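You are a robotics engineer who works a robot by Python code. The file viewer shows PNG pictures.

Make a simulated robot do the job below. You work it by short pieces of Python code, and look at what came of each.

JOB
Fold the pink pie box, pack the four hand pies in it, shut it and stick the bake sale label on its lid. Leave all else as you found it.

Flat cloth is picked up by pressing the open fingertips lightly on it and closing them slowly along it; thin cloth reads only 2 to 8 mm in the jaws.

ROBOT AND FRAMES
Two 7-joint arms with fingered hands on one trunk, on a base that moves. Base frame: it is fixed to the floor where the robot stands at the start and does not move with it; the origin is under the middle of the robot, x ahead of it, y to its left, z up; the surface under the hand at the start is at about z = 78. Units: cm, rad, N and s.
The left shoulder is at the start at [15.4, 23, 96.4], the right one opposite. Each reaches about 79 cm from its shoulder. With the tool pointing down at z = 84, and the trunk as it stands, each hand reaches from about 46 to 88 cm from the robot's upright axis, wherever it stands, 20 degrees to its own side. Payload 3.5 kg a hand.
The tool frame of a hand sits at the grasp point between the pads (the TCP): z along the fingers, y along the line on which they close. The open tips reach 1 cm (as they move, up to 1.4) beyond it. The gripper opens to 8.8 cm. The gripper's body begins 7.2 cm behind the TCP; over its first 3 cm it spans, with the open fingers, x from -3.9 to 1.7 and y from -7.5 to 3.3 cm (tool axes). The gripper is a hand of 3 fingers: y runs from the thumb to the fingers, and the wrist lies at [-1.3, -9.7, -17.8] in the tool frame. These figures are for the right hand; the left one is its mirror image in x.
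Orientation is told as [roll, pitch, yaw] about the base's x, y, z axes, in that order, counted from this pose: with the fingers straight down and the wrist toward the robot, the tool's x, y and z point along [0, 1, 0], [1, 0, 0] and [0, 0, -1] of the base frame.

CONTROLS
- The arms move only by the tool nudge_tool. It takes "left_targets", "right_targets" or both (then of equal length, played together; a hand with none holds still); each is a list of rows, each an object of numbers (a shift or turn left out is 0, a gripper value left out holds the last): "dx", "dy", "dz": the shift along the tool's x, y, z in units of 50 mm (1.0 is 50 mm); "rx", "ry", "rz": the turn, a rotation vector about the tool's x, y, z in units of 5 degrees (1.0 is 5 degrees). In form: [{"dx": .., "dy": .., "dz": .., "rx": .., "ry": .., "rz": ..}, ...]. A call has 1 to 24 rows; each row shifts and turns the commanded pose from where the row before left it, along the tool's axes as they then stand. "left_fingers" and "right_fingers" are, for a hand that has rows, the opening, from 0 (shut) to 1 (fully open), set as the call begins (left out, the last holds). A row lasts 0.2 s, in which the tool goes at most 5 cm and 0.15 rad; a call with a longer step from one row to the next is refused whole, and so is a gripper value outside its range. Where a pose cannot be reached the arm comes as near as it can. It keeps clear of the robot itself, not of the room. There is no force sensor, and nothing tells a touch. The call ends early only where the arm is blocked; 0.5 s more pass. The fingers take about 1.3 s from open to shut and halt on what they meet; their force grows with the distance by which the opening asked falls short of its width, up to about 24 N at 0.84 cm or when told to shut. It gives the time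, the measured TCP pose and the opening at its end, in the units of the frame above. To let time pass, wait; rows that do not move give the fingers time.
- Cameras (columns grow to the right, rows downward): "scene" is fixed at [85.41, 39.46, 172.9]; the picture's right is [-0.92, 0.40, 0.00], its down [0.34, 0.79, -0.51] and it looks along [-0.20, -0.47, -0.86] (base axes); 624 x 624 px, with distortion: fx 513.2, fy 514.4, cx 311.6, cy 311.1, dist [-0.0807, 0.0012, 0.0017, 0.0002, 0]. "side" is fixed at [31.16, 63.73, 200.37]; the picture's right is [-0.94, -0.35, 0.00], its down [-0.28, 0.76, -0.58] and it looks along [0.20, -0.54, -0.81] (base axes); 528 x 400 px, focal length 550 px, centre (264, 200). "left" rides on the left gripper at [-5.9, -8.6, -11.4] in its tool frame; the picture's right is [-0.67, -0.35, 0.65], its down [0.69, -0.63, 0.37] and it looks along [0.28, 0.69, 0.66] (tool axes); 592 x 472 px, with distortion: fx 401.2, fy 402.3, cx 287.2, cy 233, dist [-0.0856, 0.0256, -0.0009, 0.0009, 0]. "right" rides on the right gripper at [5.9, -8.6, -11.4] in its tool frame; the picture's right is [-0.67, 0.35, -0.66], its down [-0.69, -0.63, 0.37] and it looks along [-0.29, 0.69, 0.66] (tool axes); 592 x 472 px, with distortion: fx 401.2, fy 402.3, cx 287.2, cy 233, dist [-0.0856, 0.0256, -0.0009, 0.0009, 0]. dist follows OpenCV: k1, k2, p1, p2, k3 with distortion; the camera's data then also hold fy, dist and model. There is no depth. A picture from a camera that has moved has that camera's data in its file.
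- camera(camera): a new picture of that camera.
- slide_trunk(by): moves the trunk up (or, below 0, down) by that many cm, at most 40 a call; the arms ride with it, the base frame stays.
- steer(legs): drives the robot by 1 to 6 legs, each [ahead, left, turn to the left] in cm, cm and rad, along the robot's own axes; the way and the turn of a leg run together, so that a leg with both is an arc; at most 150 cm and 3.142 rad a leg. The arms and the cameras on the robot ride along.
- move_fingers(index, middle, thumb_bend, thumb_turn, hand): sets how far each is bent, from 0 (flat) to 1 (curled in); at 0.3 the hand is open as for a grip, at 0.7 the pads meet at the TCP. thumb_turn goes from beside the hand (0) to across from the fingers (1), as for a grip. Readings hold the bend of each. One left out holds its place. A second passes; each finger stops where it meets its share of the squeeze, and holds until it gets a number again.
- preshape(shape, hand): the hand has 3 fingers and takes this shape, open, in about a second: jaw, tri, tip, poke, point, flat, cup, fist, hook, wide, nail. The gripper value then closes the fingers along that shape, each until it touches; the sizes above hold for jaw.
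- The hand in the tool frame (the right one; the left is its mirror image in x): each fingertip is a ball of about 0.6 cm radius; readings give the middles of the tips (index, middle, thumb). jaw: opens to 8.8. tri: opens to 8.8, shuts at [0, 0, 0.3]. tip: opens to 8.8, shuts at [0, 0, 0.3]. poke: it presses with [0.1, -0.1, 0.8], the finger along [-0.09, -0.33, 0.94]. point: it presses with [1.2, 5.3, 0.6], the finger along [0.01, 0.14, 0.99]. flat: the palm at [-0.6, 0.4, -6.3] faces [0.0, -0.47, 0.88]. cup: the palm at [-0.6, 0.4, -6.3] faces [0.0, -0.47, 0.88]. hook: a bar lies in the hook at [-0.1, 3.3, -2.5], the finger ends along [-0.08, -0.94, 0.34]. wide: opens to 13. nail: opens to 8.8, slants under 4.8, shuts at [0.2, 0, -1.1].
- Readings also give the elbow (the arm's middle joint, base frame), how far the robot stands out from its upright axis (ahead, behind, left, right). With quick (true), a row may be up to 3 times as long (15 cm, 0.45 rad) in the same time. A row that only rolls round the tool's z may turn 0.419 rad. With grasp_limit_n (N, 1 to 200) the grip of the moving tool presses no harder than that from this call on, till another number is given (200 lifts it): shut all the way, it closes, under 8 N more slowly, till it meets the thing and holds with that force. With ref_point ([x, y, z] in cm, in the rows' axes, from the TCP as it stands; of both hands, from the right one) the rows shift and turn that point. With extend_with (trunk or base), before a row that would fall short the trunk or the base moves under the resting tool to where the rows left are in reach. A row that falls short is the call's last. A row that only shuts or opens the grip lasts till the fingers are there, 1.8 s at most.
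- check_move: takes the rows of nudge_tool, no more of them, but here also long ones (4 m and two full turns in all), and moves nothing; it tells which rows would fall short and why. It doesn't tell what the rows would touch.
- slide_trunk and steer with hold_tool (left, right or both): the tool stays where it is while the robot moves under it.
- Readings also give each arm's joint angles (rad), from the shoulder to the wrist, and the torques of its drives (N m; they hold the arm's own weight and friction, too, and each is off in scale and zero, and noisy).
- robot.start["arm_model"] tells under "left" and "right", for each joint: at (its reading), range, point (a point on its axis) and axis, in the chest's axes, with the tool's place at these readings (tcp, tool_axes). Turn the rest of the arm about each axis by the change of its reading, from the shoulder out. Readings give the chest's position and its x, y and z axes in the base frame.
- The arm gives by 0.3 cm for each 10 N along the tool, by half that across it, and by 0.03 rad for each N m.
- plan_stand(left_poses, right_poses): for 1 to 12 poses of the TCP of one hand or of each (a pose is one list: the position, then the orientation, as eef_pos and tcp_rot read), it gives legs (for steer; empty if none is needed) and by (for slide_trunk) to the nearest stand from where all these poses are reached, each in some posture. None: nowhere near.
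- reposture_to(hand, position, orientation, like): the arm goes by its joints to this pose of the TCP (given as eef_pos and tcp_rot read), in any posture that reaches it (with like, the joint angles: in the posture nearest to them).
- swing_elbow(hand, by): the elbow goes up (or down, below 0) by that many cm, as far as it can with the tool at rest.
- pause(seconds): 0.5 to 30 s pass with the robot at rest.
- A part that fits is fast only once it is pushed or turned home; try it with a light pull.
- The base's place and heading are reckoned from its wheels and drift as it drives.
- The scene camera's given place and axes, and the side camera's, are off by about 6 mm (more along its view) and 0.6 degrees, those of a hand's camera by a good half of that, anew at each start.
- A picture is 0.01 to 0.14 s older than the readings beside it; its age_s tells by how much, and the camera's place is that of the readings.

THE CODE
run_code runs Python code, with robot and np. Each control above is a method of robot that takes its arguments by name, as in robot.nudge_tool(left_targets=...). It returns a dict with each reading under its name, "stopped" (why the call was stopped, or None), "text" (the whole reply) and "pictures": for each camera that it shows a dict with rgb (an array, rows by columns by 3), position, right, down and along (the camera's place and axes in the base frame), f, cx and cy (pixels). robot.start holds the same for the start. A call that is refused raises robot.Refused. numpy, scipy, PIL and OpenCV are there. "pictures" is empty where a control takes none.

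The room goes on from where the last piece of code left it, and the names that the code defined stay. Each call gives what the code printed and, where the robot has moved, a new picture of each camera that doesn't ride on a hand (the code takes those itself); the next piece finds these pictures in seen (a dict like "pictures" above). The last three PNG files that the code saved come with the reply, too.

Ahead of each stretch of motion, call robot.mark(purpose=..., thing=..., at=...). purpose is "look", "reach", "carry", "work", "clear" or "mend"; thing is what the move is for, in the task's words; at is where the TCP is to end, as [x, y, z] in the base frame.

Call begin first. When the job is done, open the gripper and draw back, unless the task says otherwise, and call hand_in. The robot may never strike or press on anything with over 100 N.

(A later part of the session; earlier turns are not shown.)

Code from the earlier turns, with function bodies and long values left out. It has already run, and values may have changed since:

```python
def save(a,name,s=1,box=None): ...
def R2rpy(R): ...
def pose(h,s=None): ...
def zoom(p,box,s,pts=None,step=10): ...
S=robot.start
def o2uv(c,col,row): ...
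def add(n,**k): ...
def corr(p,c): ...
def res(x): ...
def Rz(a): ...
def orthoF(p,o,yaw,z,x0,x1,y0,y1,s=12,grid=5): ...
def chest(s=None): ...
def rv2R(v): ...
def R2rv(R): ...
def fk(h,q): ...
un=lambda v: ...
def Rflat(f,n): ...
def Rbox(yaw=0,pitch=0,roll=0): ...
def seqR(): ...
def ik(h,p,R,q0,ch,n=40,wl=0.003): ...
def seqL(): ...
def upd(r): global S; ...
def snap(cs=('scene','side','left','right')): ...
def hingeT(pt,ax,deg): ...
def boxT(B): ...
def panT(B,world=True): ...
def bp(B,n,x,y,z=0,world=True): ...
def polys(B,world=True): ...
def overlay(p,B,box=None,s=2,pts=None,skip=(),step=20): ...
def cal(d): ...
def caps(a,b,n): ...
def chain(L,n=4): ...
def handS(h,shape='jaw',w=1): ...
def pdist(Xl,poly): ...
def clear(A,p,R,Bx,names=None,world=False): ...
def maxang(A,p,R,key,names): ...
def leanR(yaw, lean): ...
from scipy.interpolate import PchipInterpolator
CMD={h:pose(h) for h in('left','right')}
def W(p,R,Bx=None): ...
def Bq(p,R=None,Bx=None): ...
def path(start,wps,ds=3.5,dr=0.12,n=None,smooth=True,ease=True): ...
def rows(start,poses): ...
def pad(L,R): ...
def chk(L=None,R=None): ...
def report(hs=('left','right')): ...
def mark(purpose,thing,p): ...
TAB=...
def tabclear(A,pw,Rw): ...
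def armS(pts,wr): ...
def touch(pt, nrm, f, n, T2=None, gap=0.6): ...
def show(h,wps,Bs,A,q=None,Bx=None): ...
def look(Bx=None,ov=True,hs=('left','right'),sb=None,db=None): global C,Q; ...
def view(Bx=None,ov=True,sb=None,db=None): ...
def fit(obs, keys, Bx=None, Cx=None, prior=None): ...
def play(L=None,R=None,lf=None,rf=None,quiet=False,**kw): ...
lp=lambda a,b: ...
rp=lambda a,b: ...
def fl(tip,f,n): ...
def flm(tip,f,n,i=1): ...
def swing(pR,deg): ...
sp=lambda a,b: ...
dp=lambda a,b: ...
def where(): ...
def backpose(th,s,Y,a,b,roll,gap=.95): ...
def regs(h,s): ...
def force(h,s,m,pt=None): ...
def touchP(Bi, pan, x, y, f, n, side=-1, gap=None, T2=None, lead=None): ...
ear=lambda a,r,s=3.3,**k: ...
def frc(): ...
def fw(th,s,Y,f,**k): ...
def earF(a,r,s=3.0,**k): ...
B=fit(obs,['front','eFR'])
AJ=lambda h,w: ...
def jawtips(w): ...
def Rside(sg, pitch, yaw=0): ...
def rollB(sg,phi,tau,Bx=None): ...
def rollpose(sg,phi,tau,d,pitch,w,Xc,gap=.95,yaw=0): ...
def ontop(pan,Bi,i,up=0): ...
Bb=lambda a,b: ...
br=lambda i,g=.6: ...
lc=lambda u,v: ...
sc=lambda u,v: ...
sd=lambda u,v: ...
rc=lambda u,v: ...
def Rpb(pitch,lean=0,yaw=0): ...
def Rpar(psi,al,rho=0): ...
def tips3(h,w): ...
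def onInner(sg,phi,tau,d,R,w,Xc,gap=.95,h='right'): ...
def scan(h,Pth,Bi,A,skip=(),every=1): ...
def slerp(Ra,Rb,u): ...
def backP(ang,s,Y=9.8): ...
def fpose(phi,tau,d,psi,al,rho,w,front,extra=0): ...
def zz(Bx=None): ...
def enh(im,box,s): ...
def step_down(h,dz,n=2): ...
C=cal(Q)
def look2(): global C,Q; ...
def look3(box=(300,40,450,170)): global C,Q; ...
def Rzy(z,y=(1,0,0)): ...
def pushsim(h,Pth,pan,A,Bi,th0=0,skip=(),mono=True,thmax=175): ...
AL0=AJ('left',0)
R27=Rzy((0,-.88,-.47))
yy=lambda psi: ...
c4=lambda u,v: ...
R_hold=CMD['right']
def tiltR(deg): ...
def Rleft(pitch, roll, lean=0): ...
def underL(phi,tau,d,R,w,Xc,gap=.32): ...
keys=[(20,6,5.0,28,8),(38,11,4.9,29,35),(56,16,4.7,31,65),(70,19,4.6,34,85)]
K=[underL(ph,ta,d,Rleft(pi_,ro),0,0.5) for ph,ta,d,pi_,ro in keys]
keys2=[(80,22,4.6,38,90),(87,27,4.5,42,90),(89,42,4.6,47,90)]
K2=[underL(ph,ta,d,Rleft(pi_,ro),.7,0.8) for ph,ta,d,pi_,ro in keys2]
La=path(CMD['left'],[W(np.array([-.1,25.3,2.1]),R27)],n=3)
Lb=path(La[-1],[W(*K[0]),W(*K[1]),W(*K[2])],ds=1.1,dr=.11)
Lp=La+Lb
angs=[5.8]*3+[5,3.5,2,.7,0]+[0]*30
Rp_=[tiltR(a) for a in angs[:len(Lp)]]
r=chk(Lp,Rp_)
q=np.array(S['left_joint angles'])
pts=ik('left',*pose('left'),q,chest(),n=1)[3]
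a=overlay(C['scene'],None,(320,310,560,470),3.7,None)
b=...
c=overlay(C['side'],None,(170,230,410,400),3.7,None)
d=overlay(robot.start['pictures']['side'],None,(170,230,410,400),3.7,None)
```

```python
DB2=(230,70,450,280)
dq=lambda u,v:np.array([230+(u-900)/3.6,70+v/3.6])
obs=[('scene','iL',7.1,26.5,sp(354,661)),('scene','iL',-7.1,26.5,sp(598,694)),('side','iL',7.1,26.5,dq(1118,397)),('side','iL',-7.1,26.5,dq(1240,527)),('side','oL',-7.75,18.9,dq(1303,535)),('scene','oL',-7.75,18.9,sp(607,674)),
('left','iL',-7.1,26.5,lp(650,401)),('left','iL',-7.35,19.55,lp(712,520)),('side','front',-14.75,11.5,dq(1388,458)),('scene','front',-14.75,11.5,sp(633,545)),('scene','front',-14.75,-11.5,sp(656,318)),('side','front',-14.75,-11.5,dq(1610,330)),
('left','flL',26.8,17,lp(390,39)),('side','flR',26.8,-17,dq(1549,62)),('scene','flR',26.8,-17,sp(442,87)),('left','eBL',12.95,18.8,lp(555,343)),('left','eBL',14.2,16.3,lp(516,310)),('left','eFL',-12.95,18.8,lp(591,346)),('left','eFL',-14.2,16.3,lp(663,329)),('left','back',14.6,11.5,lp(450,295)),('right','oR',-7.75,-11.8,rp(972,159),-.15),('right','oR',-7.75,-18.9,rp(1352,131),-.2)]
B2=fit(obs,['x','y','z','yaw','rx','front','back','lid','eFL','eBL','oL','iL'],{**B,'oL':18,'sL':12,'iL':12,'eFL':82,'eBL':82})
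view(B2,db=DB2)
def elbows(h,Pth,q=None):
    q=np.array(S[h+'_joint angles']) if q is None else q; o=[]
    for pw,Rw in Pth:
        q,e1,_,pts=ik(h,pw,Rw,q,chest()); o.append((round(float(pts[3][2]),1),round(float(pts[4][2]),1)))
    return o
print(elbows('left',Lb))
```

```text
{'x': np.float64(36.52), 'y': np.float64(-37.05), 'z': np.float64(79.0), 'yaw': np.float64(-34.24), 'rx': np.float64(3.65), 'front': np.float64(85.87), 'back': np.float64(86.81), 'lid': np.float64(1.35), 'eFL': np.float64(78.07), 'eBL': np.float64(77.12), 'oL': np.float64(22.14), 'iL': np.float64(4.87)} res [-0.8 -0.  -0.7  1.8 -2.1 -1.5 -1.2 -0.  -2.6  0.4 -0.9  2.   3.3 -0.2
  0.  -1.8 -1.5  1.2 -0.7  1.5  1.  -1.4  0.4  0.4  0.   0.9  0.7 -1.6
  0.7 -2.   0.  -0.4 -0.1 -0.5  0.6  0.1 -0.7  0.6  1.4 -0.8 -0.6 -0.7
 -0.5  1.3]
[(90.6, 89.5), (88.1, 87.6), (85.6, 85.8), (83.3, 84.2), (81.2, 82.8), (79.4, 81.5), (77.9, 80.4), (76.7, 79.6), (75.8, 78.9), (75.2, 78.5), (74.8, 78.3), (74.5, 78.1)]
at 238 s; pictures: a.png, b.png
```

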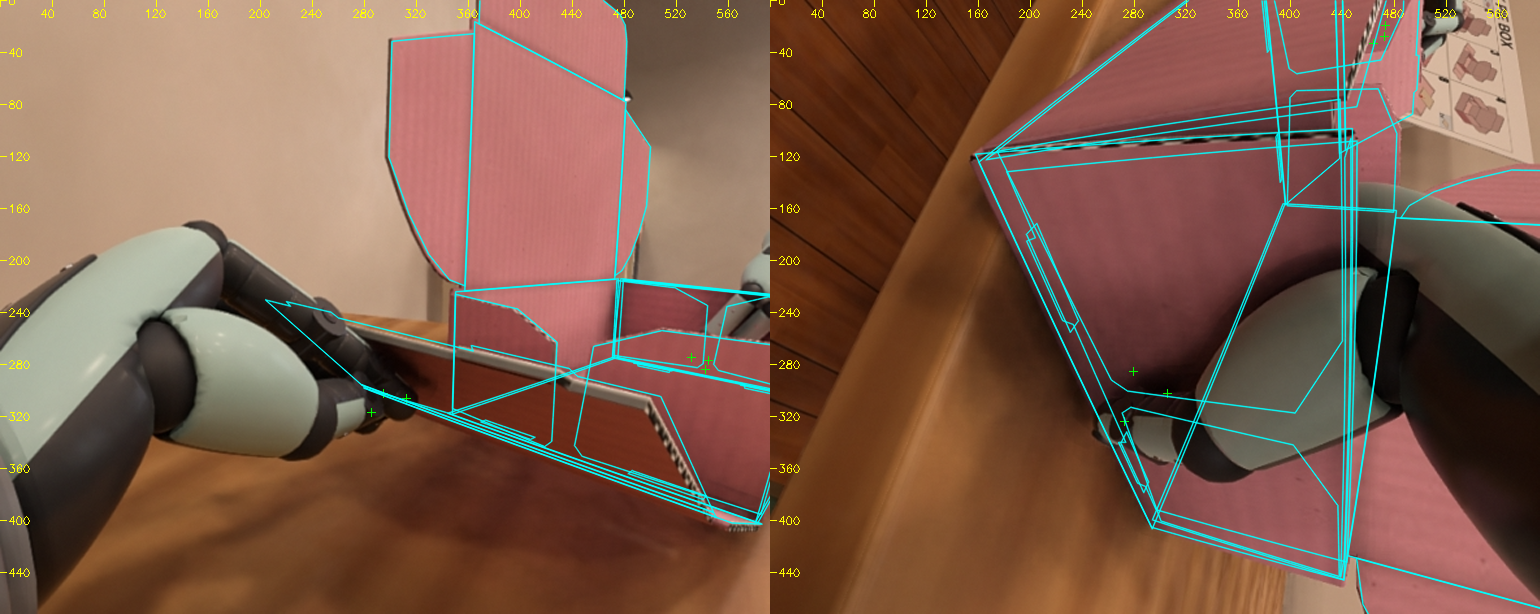

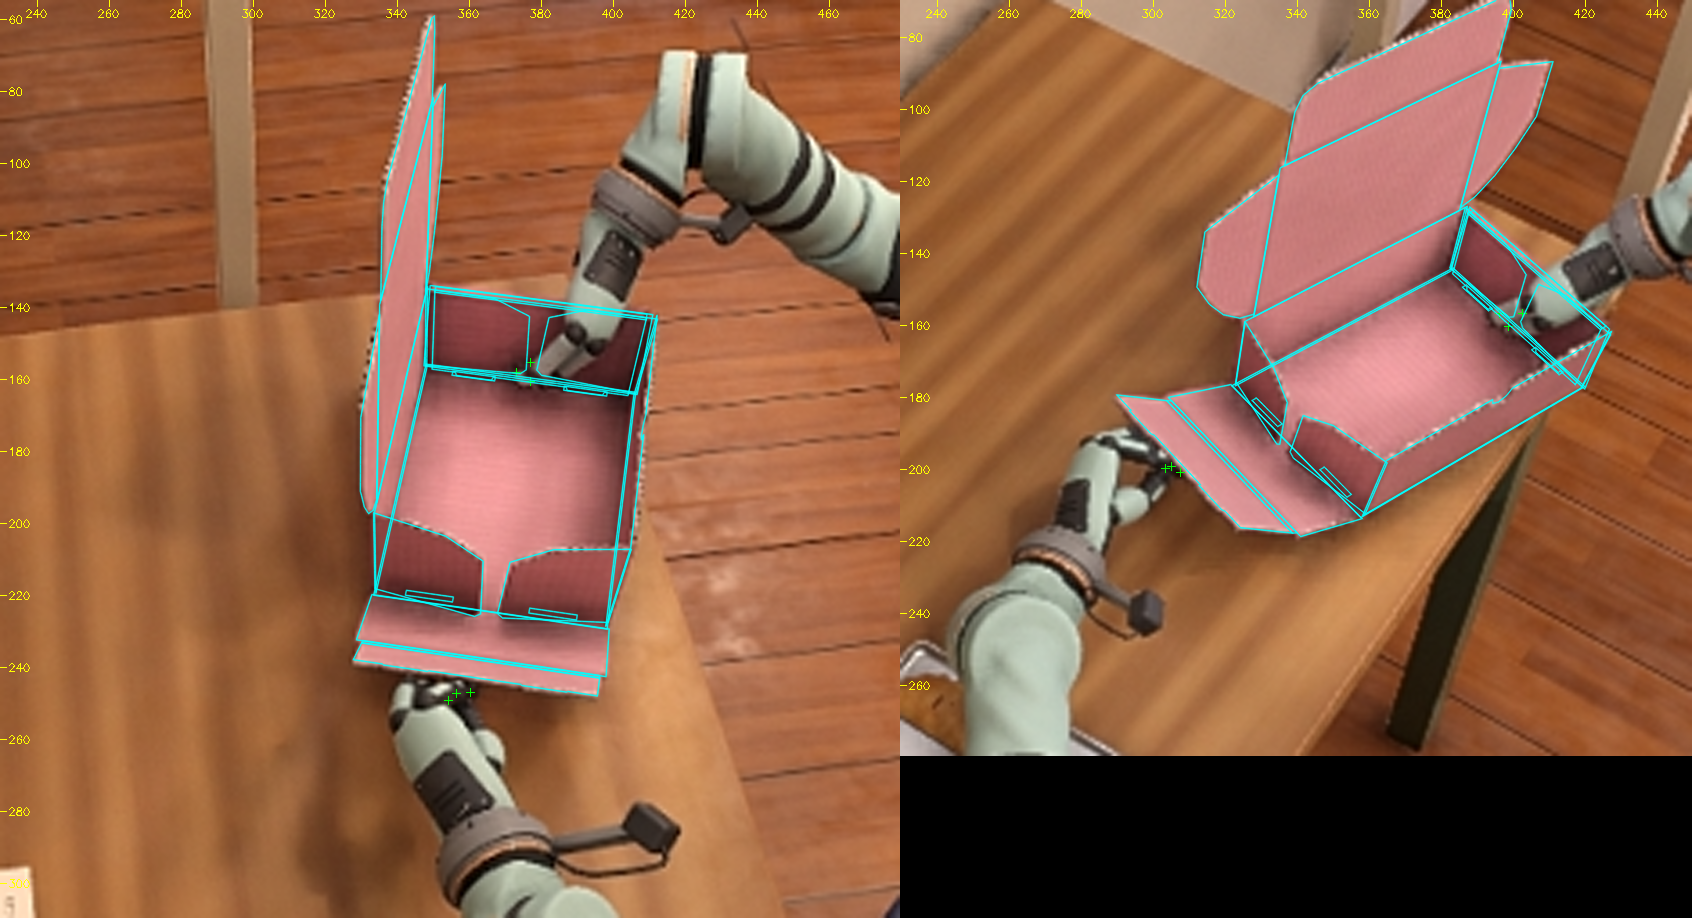

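```python
mark('mend','left arm clear of the table',pose('left')[0])
r=upd(robot.swing_elbow(hand='left',by=10)); print(r['stopped'],{k:v for k,v in r.items() if k not in robot.start})
CMD['left']=pose('left'); CMD['right']=pose('right')
report(); print(S['left_elbow'])
B.update(x=36.75,y=-36.85,yaw=-34.5,back=87,lid=1.5,front=86,eFL=78,eBL=78,oL=26,sL=9,iL=9)
keys=[(45,18,4.8,37,33),(65,20,4.6,45,35),(82,24,4.5,53,42),(89,42,4.6,60,58)]
K=[underL(ph,ta,d,Rleft(pi_,ro),0,0.6) for ph,ta,d,pi_,ro in keys]
show('left',K,[rollB(1,k[0],k[1]) for k in keys],AL0)
Lb=path(CMD['left'],[W(*k) for k in K],ds=1.1,dr=.11); print(len(Lb),elbows('left',Lb))
```

```text
None {'left hand out of reach, approached as far as the arm can': 'row 1'}
left tcp(box) [1.000e-02 2.318e+01 7.200e+00] err [0. 0. 0.] rot [0. 0. 0.] w 0.01 bend [0.72, 0.71, 0.7, 1.0] 
   tips [[-0.37, 22.9, 7.31], [0.86, 23.18, 6.58], [0.42, 23.09, 7.3]] 
   q [0.934, 1.382, -0.489, 1.791, 2.857, -0.538, -0.372] tau [13.97, 11.13, 9.6, 0.74, 0.37, 0.07, 0.07] elbow [-33.  56.  10.]
right tcp(box) [  0.06 -11.47   1.18] err [0. 0. 0.] rot [0. 0. 0.] w 0.42 bend [0.7, 0.7, 0.67, 1.0] 
   tips [[-0.14, -10.84, 0.68], [0.91, -10.69, 1.47], [0.11, -12.48, 0.98]] 
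   q [1.08, 0.705, -0.087, 1.899, 1.742, -1.838, -0.4] tau [10.43, 5.7, 2.48, 2.11, -0.02, -0.13, -0.03] elbow [-27. -33.  -2.]
[42.07, 27.72, 88.62]
[-0.  21.1  9.1] [('iL', (0.12, 7)), ('sL', (4.26, 23)), ('oL', (4.89, 23))] tab (8.18, 23) ik 0.0 [ 1.1  1.5 -0.6  1.9  2.5 -0.5  0. ]
[-0.  17.  11.5] [('iL', (0.12, 11)), ('sL', (3.84, 35)), ('flL', (4.45, 15))] tab (10.63, 35) ik 0.0 [ 1.4  1.4 -0.8  1.9  2.1 -0.5  0.4]
[ 0.  13.  12.3] [('iL', (0.12, 11)), ('sL', (3.51, 35)), ('oL', (4.15, 35))] tab (11.4, 35) ik 0.0 [ 1.6  1.3 -0.9  1.9  2.  -0.7  0.5]
[ 0.1  9.9 11.8] [('iL', (0.12, 11)), ('sL', (3.16, 35)), ('oL', (3.81, 35))] tab (10.82, 35) ik 0.0 [ 1.6  1.2 -0.8  1.8  2.1 -0.9  0.2]
15 [(86.7, 87.2), (87.1, 88.1), (88.2, 89.4), (88.7, 90.2), (89.2, 91.0), (89.8, 91.7), (90.2, 92.4), (90.5, 92.9), (90.7, 93.2), (90.9, 93.6), (91.0, 93.9), (90.9, 93.9), (90.5, 93.7), (90.1, 93.4), (89.9, 93.3)]
at 239 s; pictures: scene, side
```

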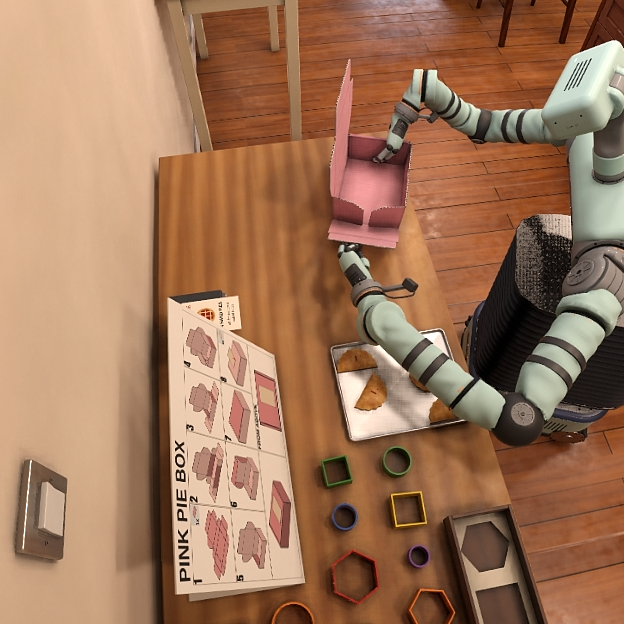

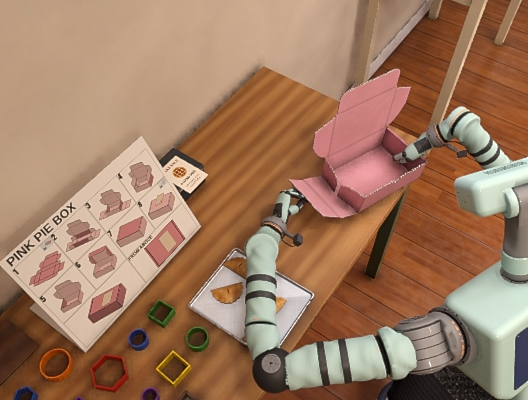

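```python
import inspect
print(B)
report(['left','right'])
print(len(Lb))
view()
```

```text
{'x': 36.75, 'y': -36.85, 'z': 78.45, 'yaw': -34.5, 'back': 87, 'lid': 1.5, 'eBR': 90, 'front': 86, 'eFR': 90, 'oR': 91.01286487791208, 'sR': 88, 'iR': 92, 'eBL': 78, 'eFL': 78, 'oL': 26, 'sL': 9, 'iL': 9}
left tcp(box) [ 0.49 23.27  7.2 ] err [0. 0. 0.] rot [0. 0. 0.] w 0.01 bend [0.72, 0.71, 0.7, 1.0] 
   tips [[0.1, 22.99, 7.31], [1.34, 23.27, 6.58], [0.89, 23.18, 7.3]] 
   q [0.934, 1.382, -0.489, 1.791, 2.857, -0.538, -0.372] tau [13.97, 11.13, 9.6, 0.74, 0.37, 0.07, 0.07] elbow [-32.  56.  10.]
right tcp(box) [  0.11 -11.38   1.18] err [0. 0. 0.] rot [0. 0. 0.] w 0.42 bend [0.7, 0.7, 0.67, 1.0] 
   tips [[-0.09, -10.75, 0.68], [0.97, -10.6, 1.47], [0.15, -12.39, 0.98]] 
   q [1.08, 0.705, -0.087, 1.899, 1.742, -1.838, -0.4] tau [10.43, 5.7, 2.48, 2.11, -0.02, -0.13, -0.03] elbow [-27. -33.  -2.]
15
at 239 s; pictures: a.png, b.png
```

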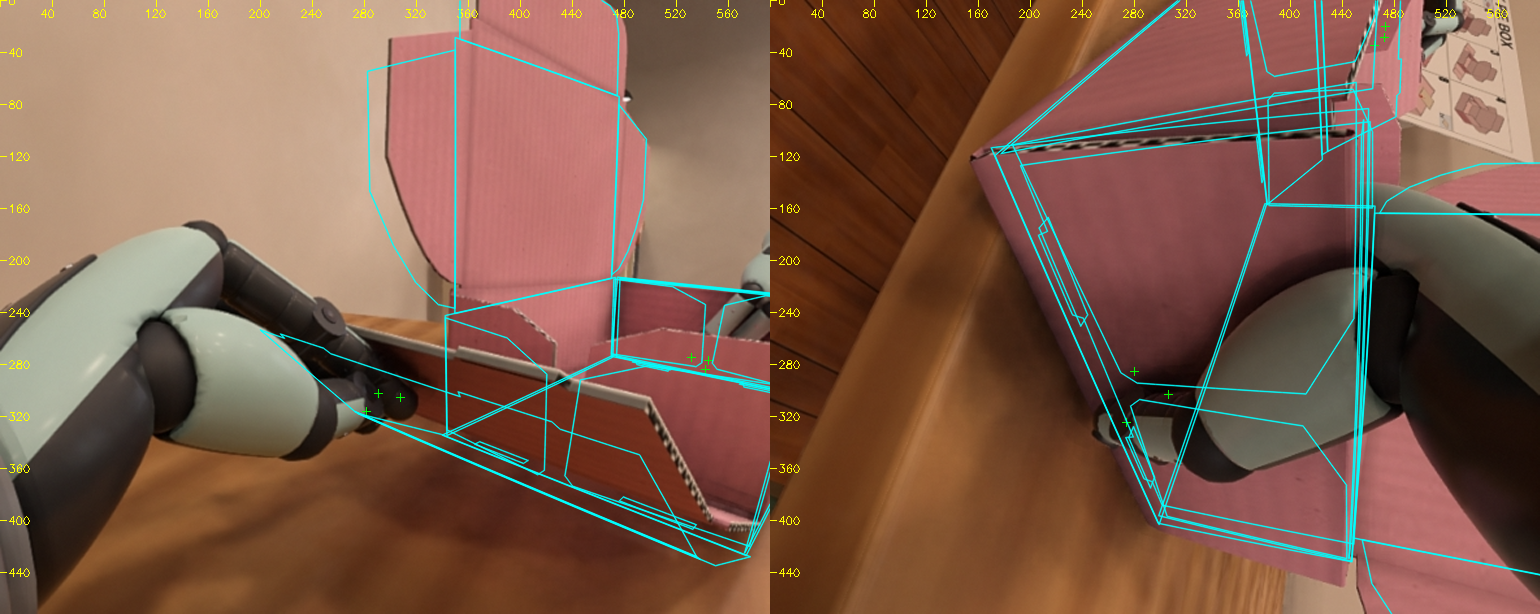

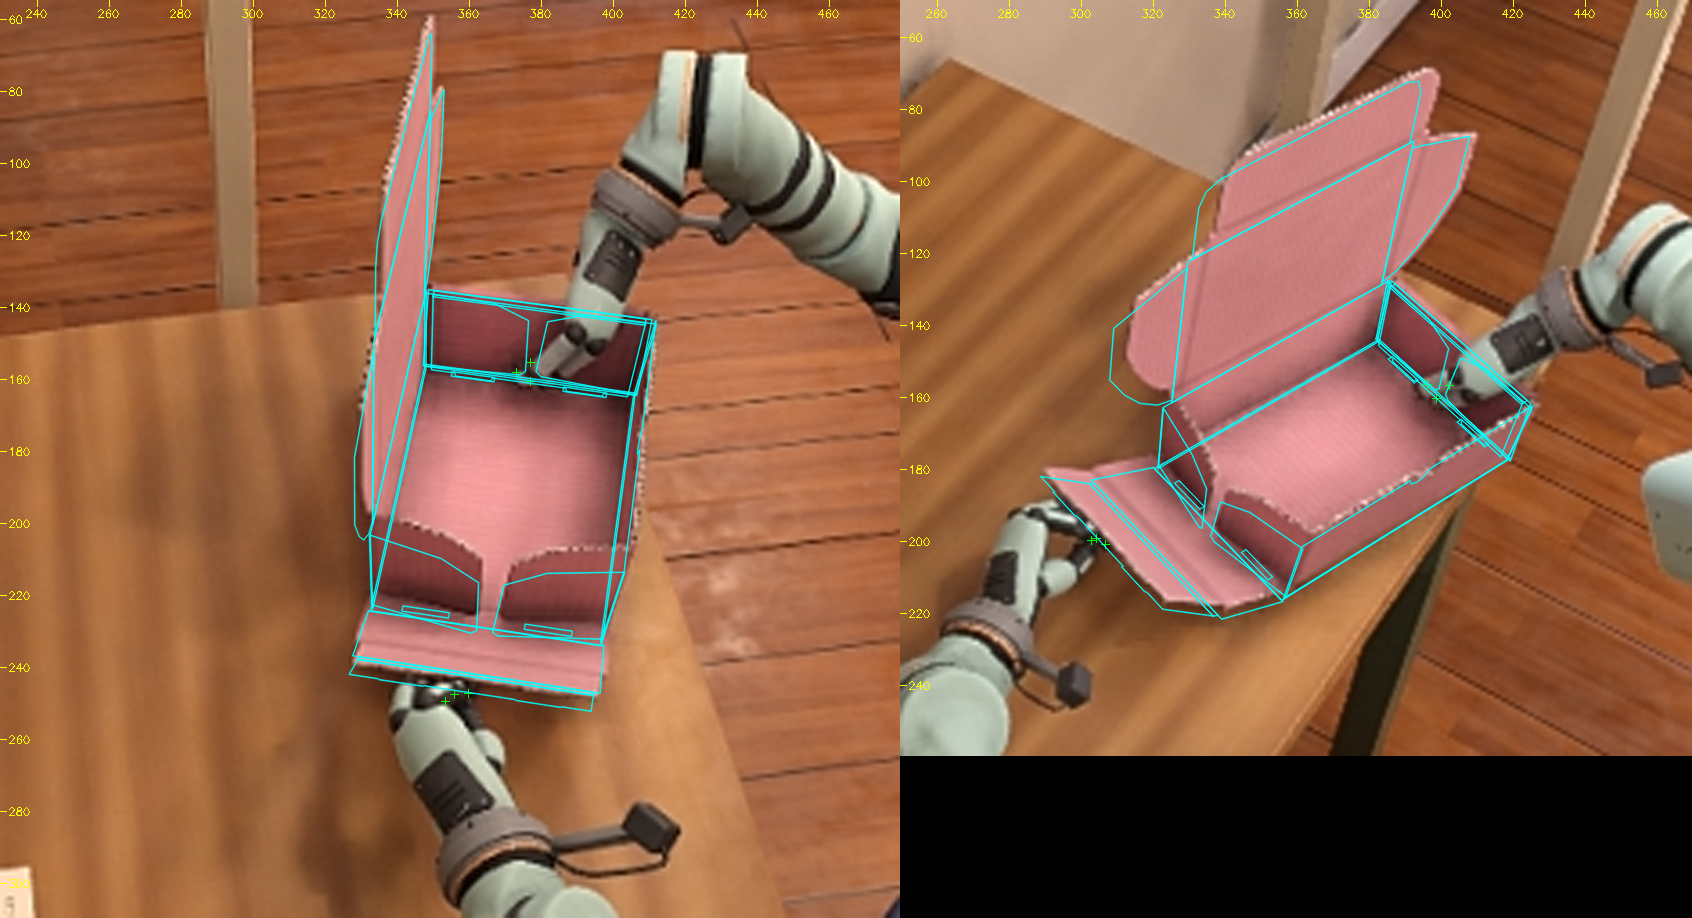

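```python
print([Bq(p).round(1).tolist() for p,R in Lb])
print(Bq(*R_hold)[0], Bq(*tiltR(-3))[0])
r=chk(Lb,None)
print(elbows('left',Lb))
print(S.keys())
```

```text
[[0.3, 22.8, 7.6], [0.1, 22.0, 8.3], [0.0, 21.2, 9.0], [-0.1, 20.4, 9.6], [-0.1, 19.5, 10.2], [-0.1, 18.5, 10.8], [-0.0, 17.6, 11.3], [-0.0, 16.6, 11.6], [-0.0, 15.6, 11.9], [0.0, 14.6, 12.1], [0.0, 13.5, 12.3], [0.0, 12.5, 12.3], [0.1, 11.4, 12.1], [0.1, 10.4, 11.9], [0.1, 9.9, 11.8]]
[  0.20787084 -11.4527605    0.45      ] [  0.20787084 -11.41673826   0.42563397]
every row is in reach
left fingertips at the last pose, as now bent (base frame): [[41.9, -28.5, 90.1], [43.2, -29.2, 89.9], [42.5, -29.0, 90.4]]
[(86.7, 87.2), (87.1, 88.1), (88.2, 89.4), (88.7, 90.2), (89.2, 91.0), (89.8, 91.7), (90.2, 92.4), (90.5, 92.9), (90.7, 93.2), (90.9, 93.6), (91.0, 93.9), (90.9, 93.9), (90.5, 93.7), (90.1, 93.4), (89.9, 93.3)]
dict_keys(['stopped', 'text', 'time', 'left_eef_pos', 'left_tcp_rot', 'left_width', 'left_shape', 'left_bend', 'left_fingertips', 'left_joint angles', 'left_joint torques', 'left_elbow', 'left hand out of reach, approached as far as the arm can', 'right_eef_pos', 'right_tcp_rot', 'right_width', 'right_shape', 'right_bend', 'right_fingertips', 'right_joint angles', 'right_joint torques', 'right_elbow', 'trunk travel left (down, up)', 'robot x, y, heading', 'stands out', 'chest position', 'chest axes', 'pictures'])
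at 239 s; pictures: scene, side
```

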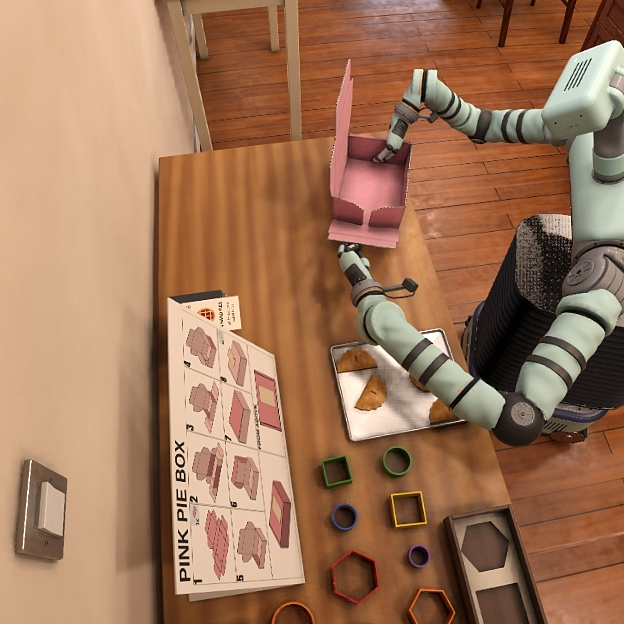

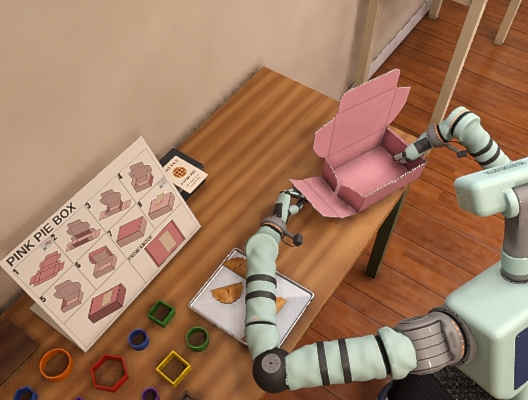

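```python
CMD['left']=pose('left'); CMD['right']=pose('right')
pR,RR=tiltR(-2); pR=pR+np.array([0,0,-.2])
Rp=path(CMD['right'],[(pR,RR)],n=3)
mark('work','left side wall of the pie box',Lb[6][0])
r=play([CMD['left']]*2+Lb[:7],Rp,rf=0.1)
frc(); look({**B,'oL':58,'sL':10,'iL':10,'eFL':85,'eBL':85})
```

```text
EXTRA {"left joints allow a turn about the tool's z of": [1.396, 0.0], "right joints allow a turn about the tool's z of": [2.269, -3.84]}
left tcp(box) [-0.14 17.58 11.38] err [-0.13 -0.02  0.11] rot [-0.  -0.2 -0. ] w 0.01 bend [0.72, 0.71, 0.7, 1.0] 
   tips [[-0.53, 17.29, 11.41], [0.72, 17.74, 10.79], [0.21, 17.52, 11.37]] 
   q [1.499, 1.491, -0.956, 1.918, 2.255, -0.429, 0.262] tau [14.24, 6.76, 9.37, -0.28, 0.35, 0.37, 0.01] elbow [-29.  54.  19.]
right tcp(box) [ 1.000e-02 -1.136e+01  1.020e+00] err [-0.2   0.06  0.79] rot [-0.   0.1 -0.6] w 1.01 bend [0.7, 0.69, 0.64, 1.0] 
   tips [[-0.19, -10.78, 0.6], [0.88, -10.59, 1.23], [0.06, -12.49, 0.86]] 
   q [1.089, 0.707, -0.117, 1.895, 1.714, -1.848, -0.386] tau [0.25, 4.45, -3.42, -1.68, 0.0, -1.91, 0.06] elbow [-27. -33.  -1.]
F right (box axes) [  1.    0.6 -23. ] F left [-4.6  5.2  3.9]
at 242 s; pictures: scene, side, a.png, b.png
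```

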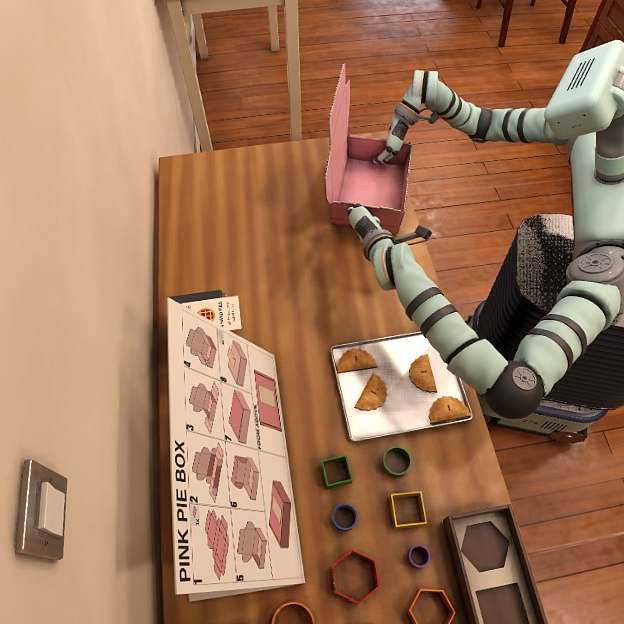

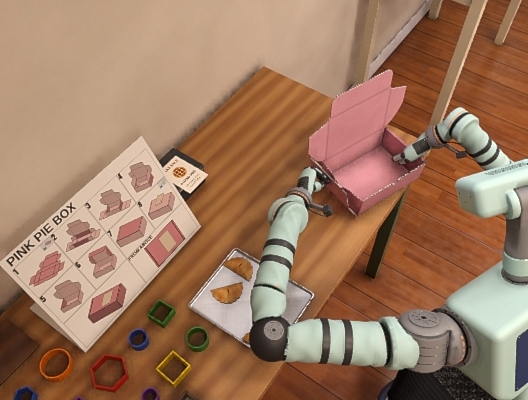

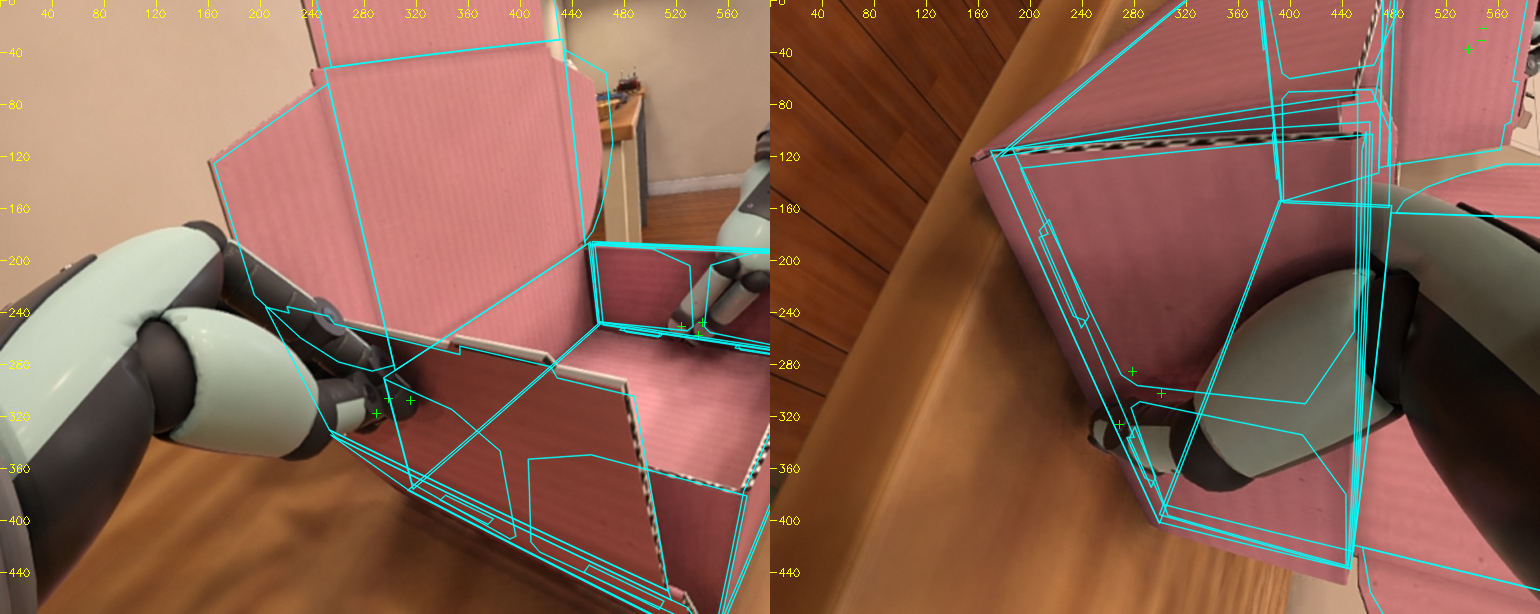

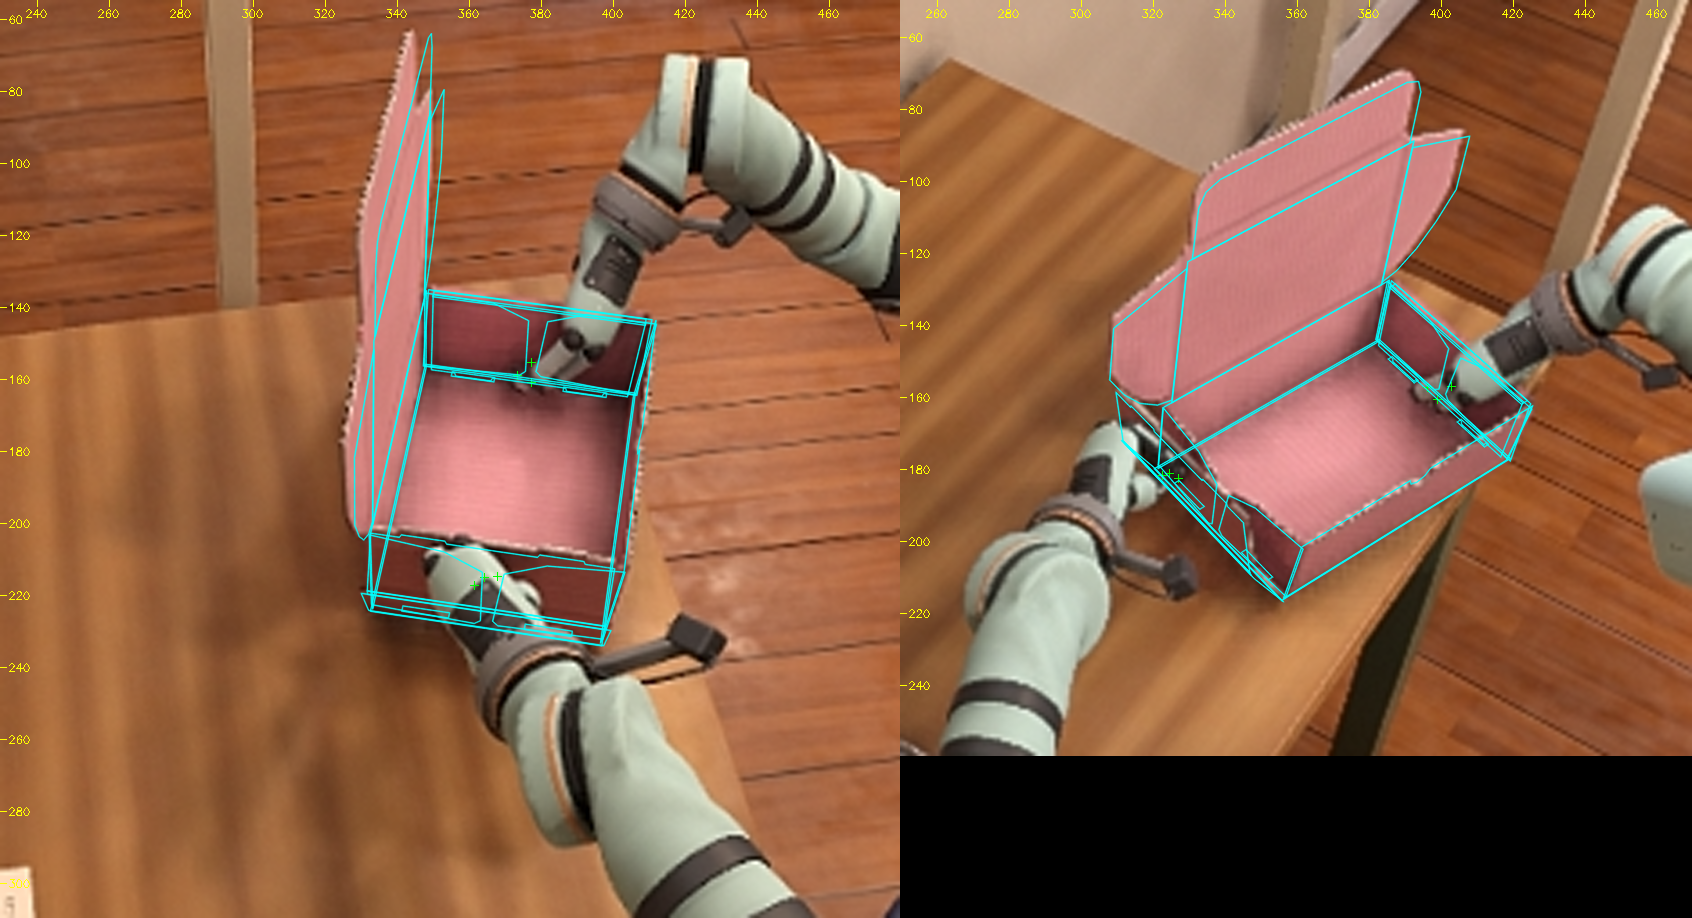

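```python
mark('work','left side wall of the pie box',Lb[-1][0])
r=play(Lb[7:],None)
frc(); Bn={**B,'oL':89,'sL':21,'iL':21,'eFL':90,'eBL':90}; look(Bn)
```

```text
EXTRA {"left joints allow a turn about the tool's z of": [1.396, -2.618]}
left tcp(box) [ 0.08 10.09 11.92] err [-0.03  0.19  0.17] rot [-0.2 -0.1 -0.1] w 0.01 bend [0.72, 0.71, 0.7, 1.0] 
   tips [[-0.37, 9.95, 11.78], [1.08, 10.07, 11.59], [0.39, 9.91, 11.96]] 
   q [1.74, 1.23, -1.037, 1.772, 2.187, -0.728, 0.115] tau [16.96, 4.43, 8.52, -0.06, 0.23, 0.45, 0.1] elbow [-22.  49.  19.]
right tcp(box) [  0.07 -11.28   0.96] err [-0.13  0.15  0.73] rot [-0.2 -0.  -0.6] w 1.04 bend [0.71, 0.69, 0.65, 1.0] 
   tips [[-0.12, -10.7, 0.54], [0.95, -10.51, 1.17], [0.12, -12.41, 0.81]] 
   q [1.093, 0.709, -0.12, 1.897, 1.71, -1.85, -0.38] tau [-0.61, 4.39, -2.39, -1.42, -0.04, -1.98, 0.01] elbow [-27. -33.  -1.]
F right (box axes) [  0.3  -0.6 -22. ] F left [-2.3  3.1  3.4]
at 244 s; pictures: scene, side, a.png, b.png
```

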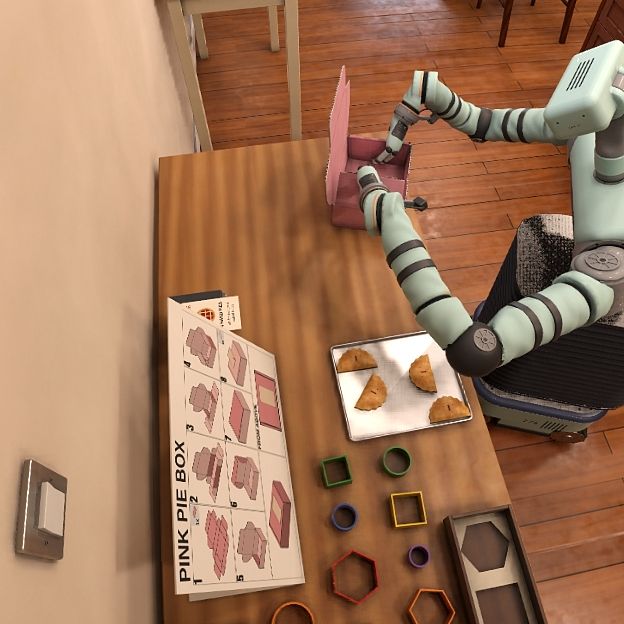

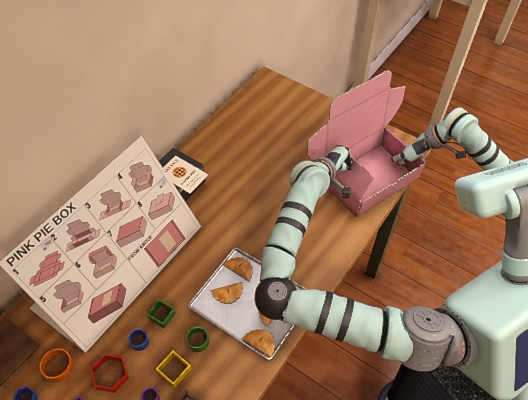

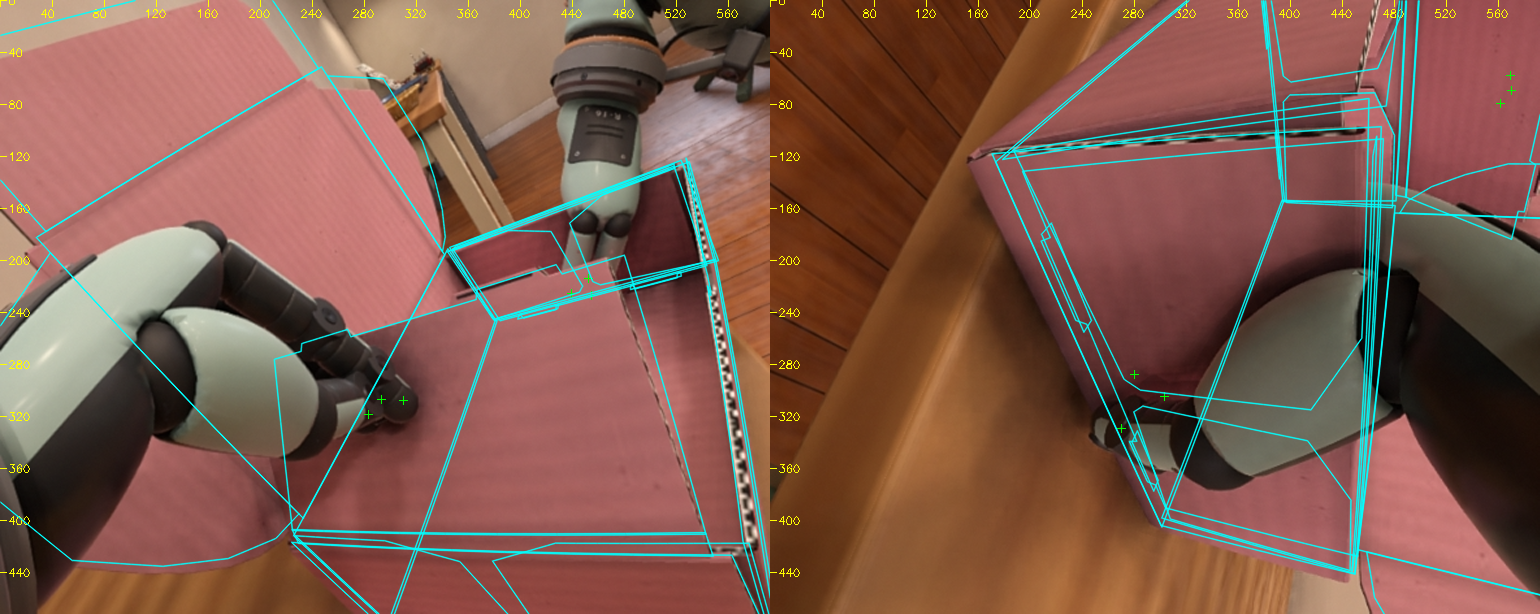

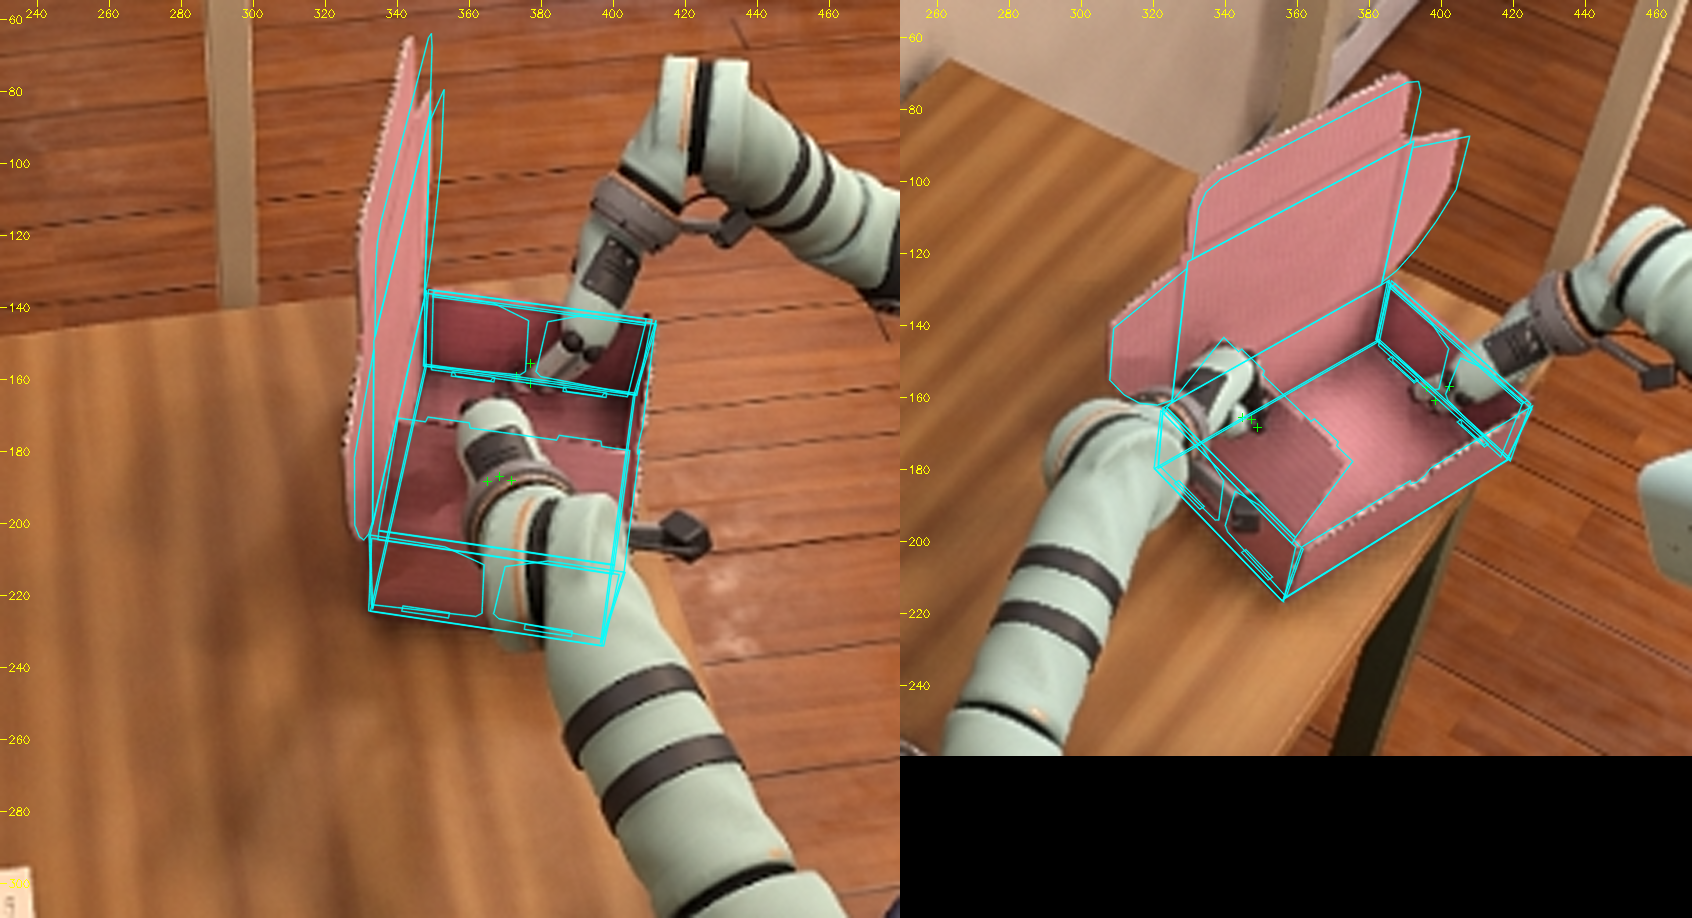

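```python
B.update(eFL=90,eBL=90,oL=89,sL=21,iL=21,back=86,lid=0)
print(np.round(Bq(*R_hold)[1],2)); print(np.round(Rleft(90,90,32),2))
def keyinterp(K,n,ease=True):
    K=np.array(K,float); c=np.arange(len(K)); w=np.ones(n)
    if ease: w[0]=.6; w[-1]=.6
    ts=np.cumsum(w)/w.sum()*c[-1]; return PchipInterpolator(c,K)(ts)
# phi,tau,d,pitch,roll,lean,Xc
K=[(89,42,4.6,60,58,0,.3),(90,56,4.4,65,72,3,.3),(90,74,4.4,70,84,8,.4),(90,100,4.5,75,90,16,.5)]
ks=keyinterp(K,9); L1=[];Bs=[];ws=[]
q=np.array(S['left_joint angles'])
for i,(phi,tau,d,pi_,ro,le,Xc) in enumerate(ks):
    w=min(.7,(i+1)*.2/1.3); R=Rleft(pi_,ro,le); p,R=underL(phi,tau,d,R,w,Xc); L1.append(W(p,R))
    Bi=rollB(1,phi,tau); A=AJ('left',w); c=sorted(clear(A,p,R,Bi).items(),key=lambda k:k[1][0])[:3]
    q,e1,_,pts=ik('left',*L1[-1],q,chest())
    print(i,round(tau),round(w,2),p.round(2),c,round(e1,1),q.round(1),pts[3][2].round(1))
r=chk(L1)
```

```text
[[-0.85  0.03  0.53]
 [ 0.03  1.   -0.02]
 [-0.53  0.   -0.85]]
[[ 0.85  0.    0.53]
 [ 0.   -1.   -0.  ]
 [ 0.53  0.   -0.85]]
0 45 0.15 [-0.49 10.18 11.26] [('iL', (0.12, 11)), ('sL', (2.19, 35)), ('oL', (2.83, 35))] 0.0 [ 1.7  1.2 -1.   1.8  2.2 -0.8  0.1] 96.1
1 50 0.31 [-0.66 10.39 10.63] [('iL', (0.12, 11)), ('sL', (1.31, 35)), ('oL', (1.87, 35))] 0.0 [ 1.7  1.2 -0.9  1.7  2.2 -0.9 -0. ] 95.1
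2 55 0.46 [-0.74 10.66 10.01] [('iL', (0.12, 11)), ('sL', (1.1, 35)), ('oL', (1.35, 35))] 0.0 [ 1.6  1.2 -0.9  1.7  2.2 -0.9 -0.1] 94.1
3 61 0.62 [-0.68 11.    9.42] [('iL', (0.12, 11)), ('oL', (1.63, 35)), ('sL', (1.63, 35))] 0.0 [ 1.6  1.1 -0.8  1.7  2.2 -1.  -0.2] 93.2
4 68 0.7 [-0.44 11.1   8.92] [('iL', (0.12, 11)), ('oL', (1.98, 35)), ('sL', (1.98, 35))] 0.0 [ 1.6  1.1 -0.8  1.7  2.2 -1.1 -0.2] 92.5
5 75 0.7 [-0.19 10.85  8.51] [('iL', (0.12, 11)), ('oL', (1.78, 35)), ('sL', (1.78, 35))] 0.0 [ 1.6  1.1 -0.8  1.7  2.2 -1.1 -0.3] 91.9
6 84 0.7 [1.000e-02 1.059e+01 7.970e+00] [('iL', (0.12, 11)), ('oL', (1.57, 35)), ('sL', (1.59, 35))] 0.0 [ 1.6  1.  -0.8  1.7  2.2 -1.2 -0.3] 91.5
7 94 0.7 [ 0.16 10.37  7.31] [('iL', (0.12, 11)), ('oL', (1.39, 35)), ('sL', (1.47, 34))] 0.0 [ 1.5  1.  -0.7  1.7  2.1 -1.2 -0.3] 91.0
8 100 0.7 [ 0.23 10.28  6.85] [('iL', (0.12, 11)), ('oL', (1.32, 35)), ('sL', (1.42, 33))] 0.0 [ 1.5  1.  -0.7  1.7  2.  -1.2 -0.3] 90.7
every row is in reach
left fingertips at the last pose, as now bent (base frame): [[42.4, -28.1, 85.0], [43.3, -29.3, 85.4], [42.6, -28.8, 85.5]]
at 244 s; pictures: scene, side
```

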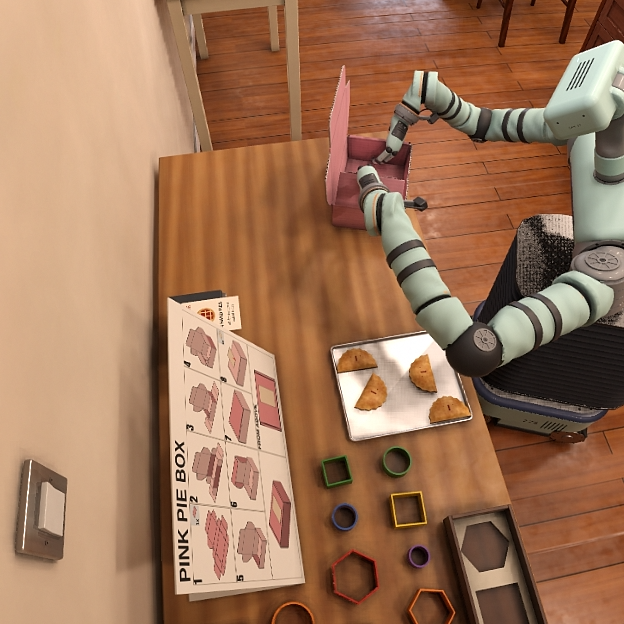

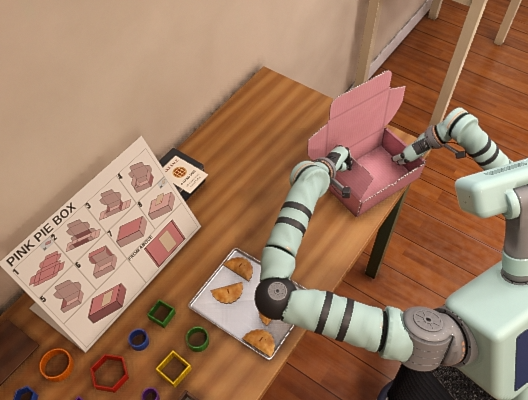

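```python
mark('work','left inner wall of the pie box',L1[-1][0])
r=play(L1,None,lf=0.7)
frc(); Bn=rollB(1,90,100); look(Bn)
```

```text
EXTRA {"left joints allow a turn about the tool's z of": [1.571, -2.094]}
left tcp(box) [ 0.12 10.33  7.  ] err [-0.11  0.05  0.15] rot [-0.3  0.3 -0.1] w 6.06 bend [0.43, 0.42, 0.43, 0.99] 
   tips [[-0.29, 6.78, 7.58], [1.05, 6.78, 7.88], [0.17, 13.95, 5.82]] 
   q [1.67, 1.124, -0.953, 1.745, 2.133, -0.988, -0.417] tau [17.24, 5.5, 7.66, -0.1, 0.19, 0.1, -0.03] elbow [-20.  47.  16.]
right tcp(box) [  0.05 -11.3    0.94] err [-0.16  0.13  0.71] rot [-0.2  0.3 -0.6] w 1.01 bend [0.71, 0.69, 0.65, 1.0] 
   tips [[-0.15, -10.72, 0.52], [0.93, -10.53, 1.15], [0.1, -12.43, 0.79]] 
   q [1.094, 0.709, -0.122, 1.897, 1.71, -1.852, -0.375] tau [-0.35, 4.86, -1.92, -1.32, -0.21, -2.03, -0.06] elbow [-27. -33.  -1.]
F right (box axes) [  0.8  -1.4 -20.9] F left [-2.   5.2  4.1]
at 246 s; pictures: scene, side, a.png, b.png
```

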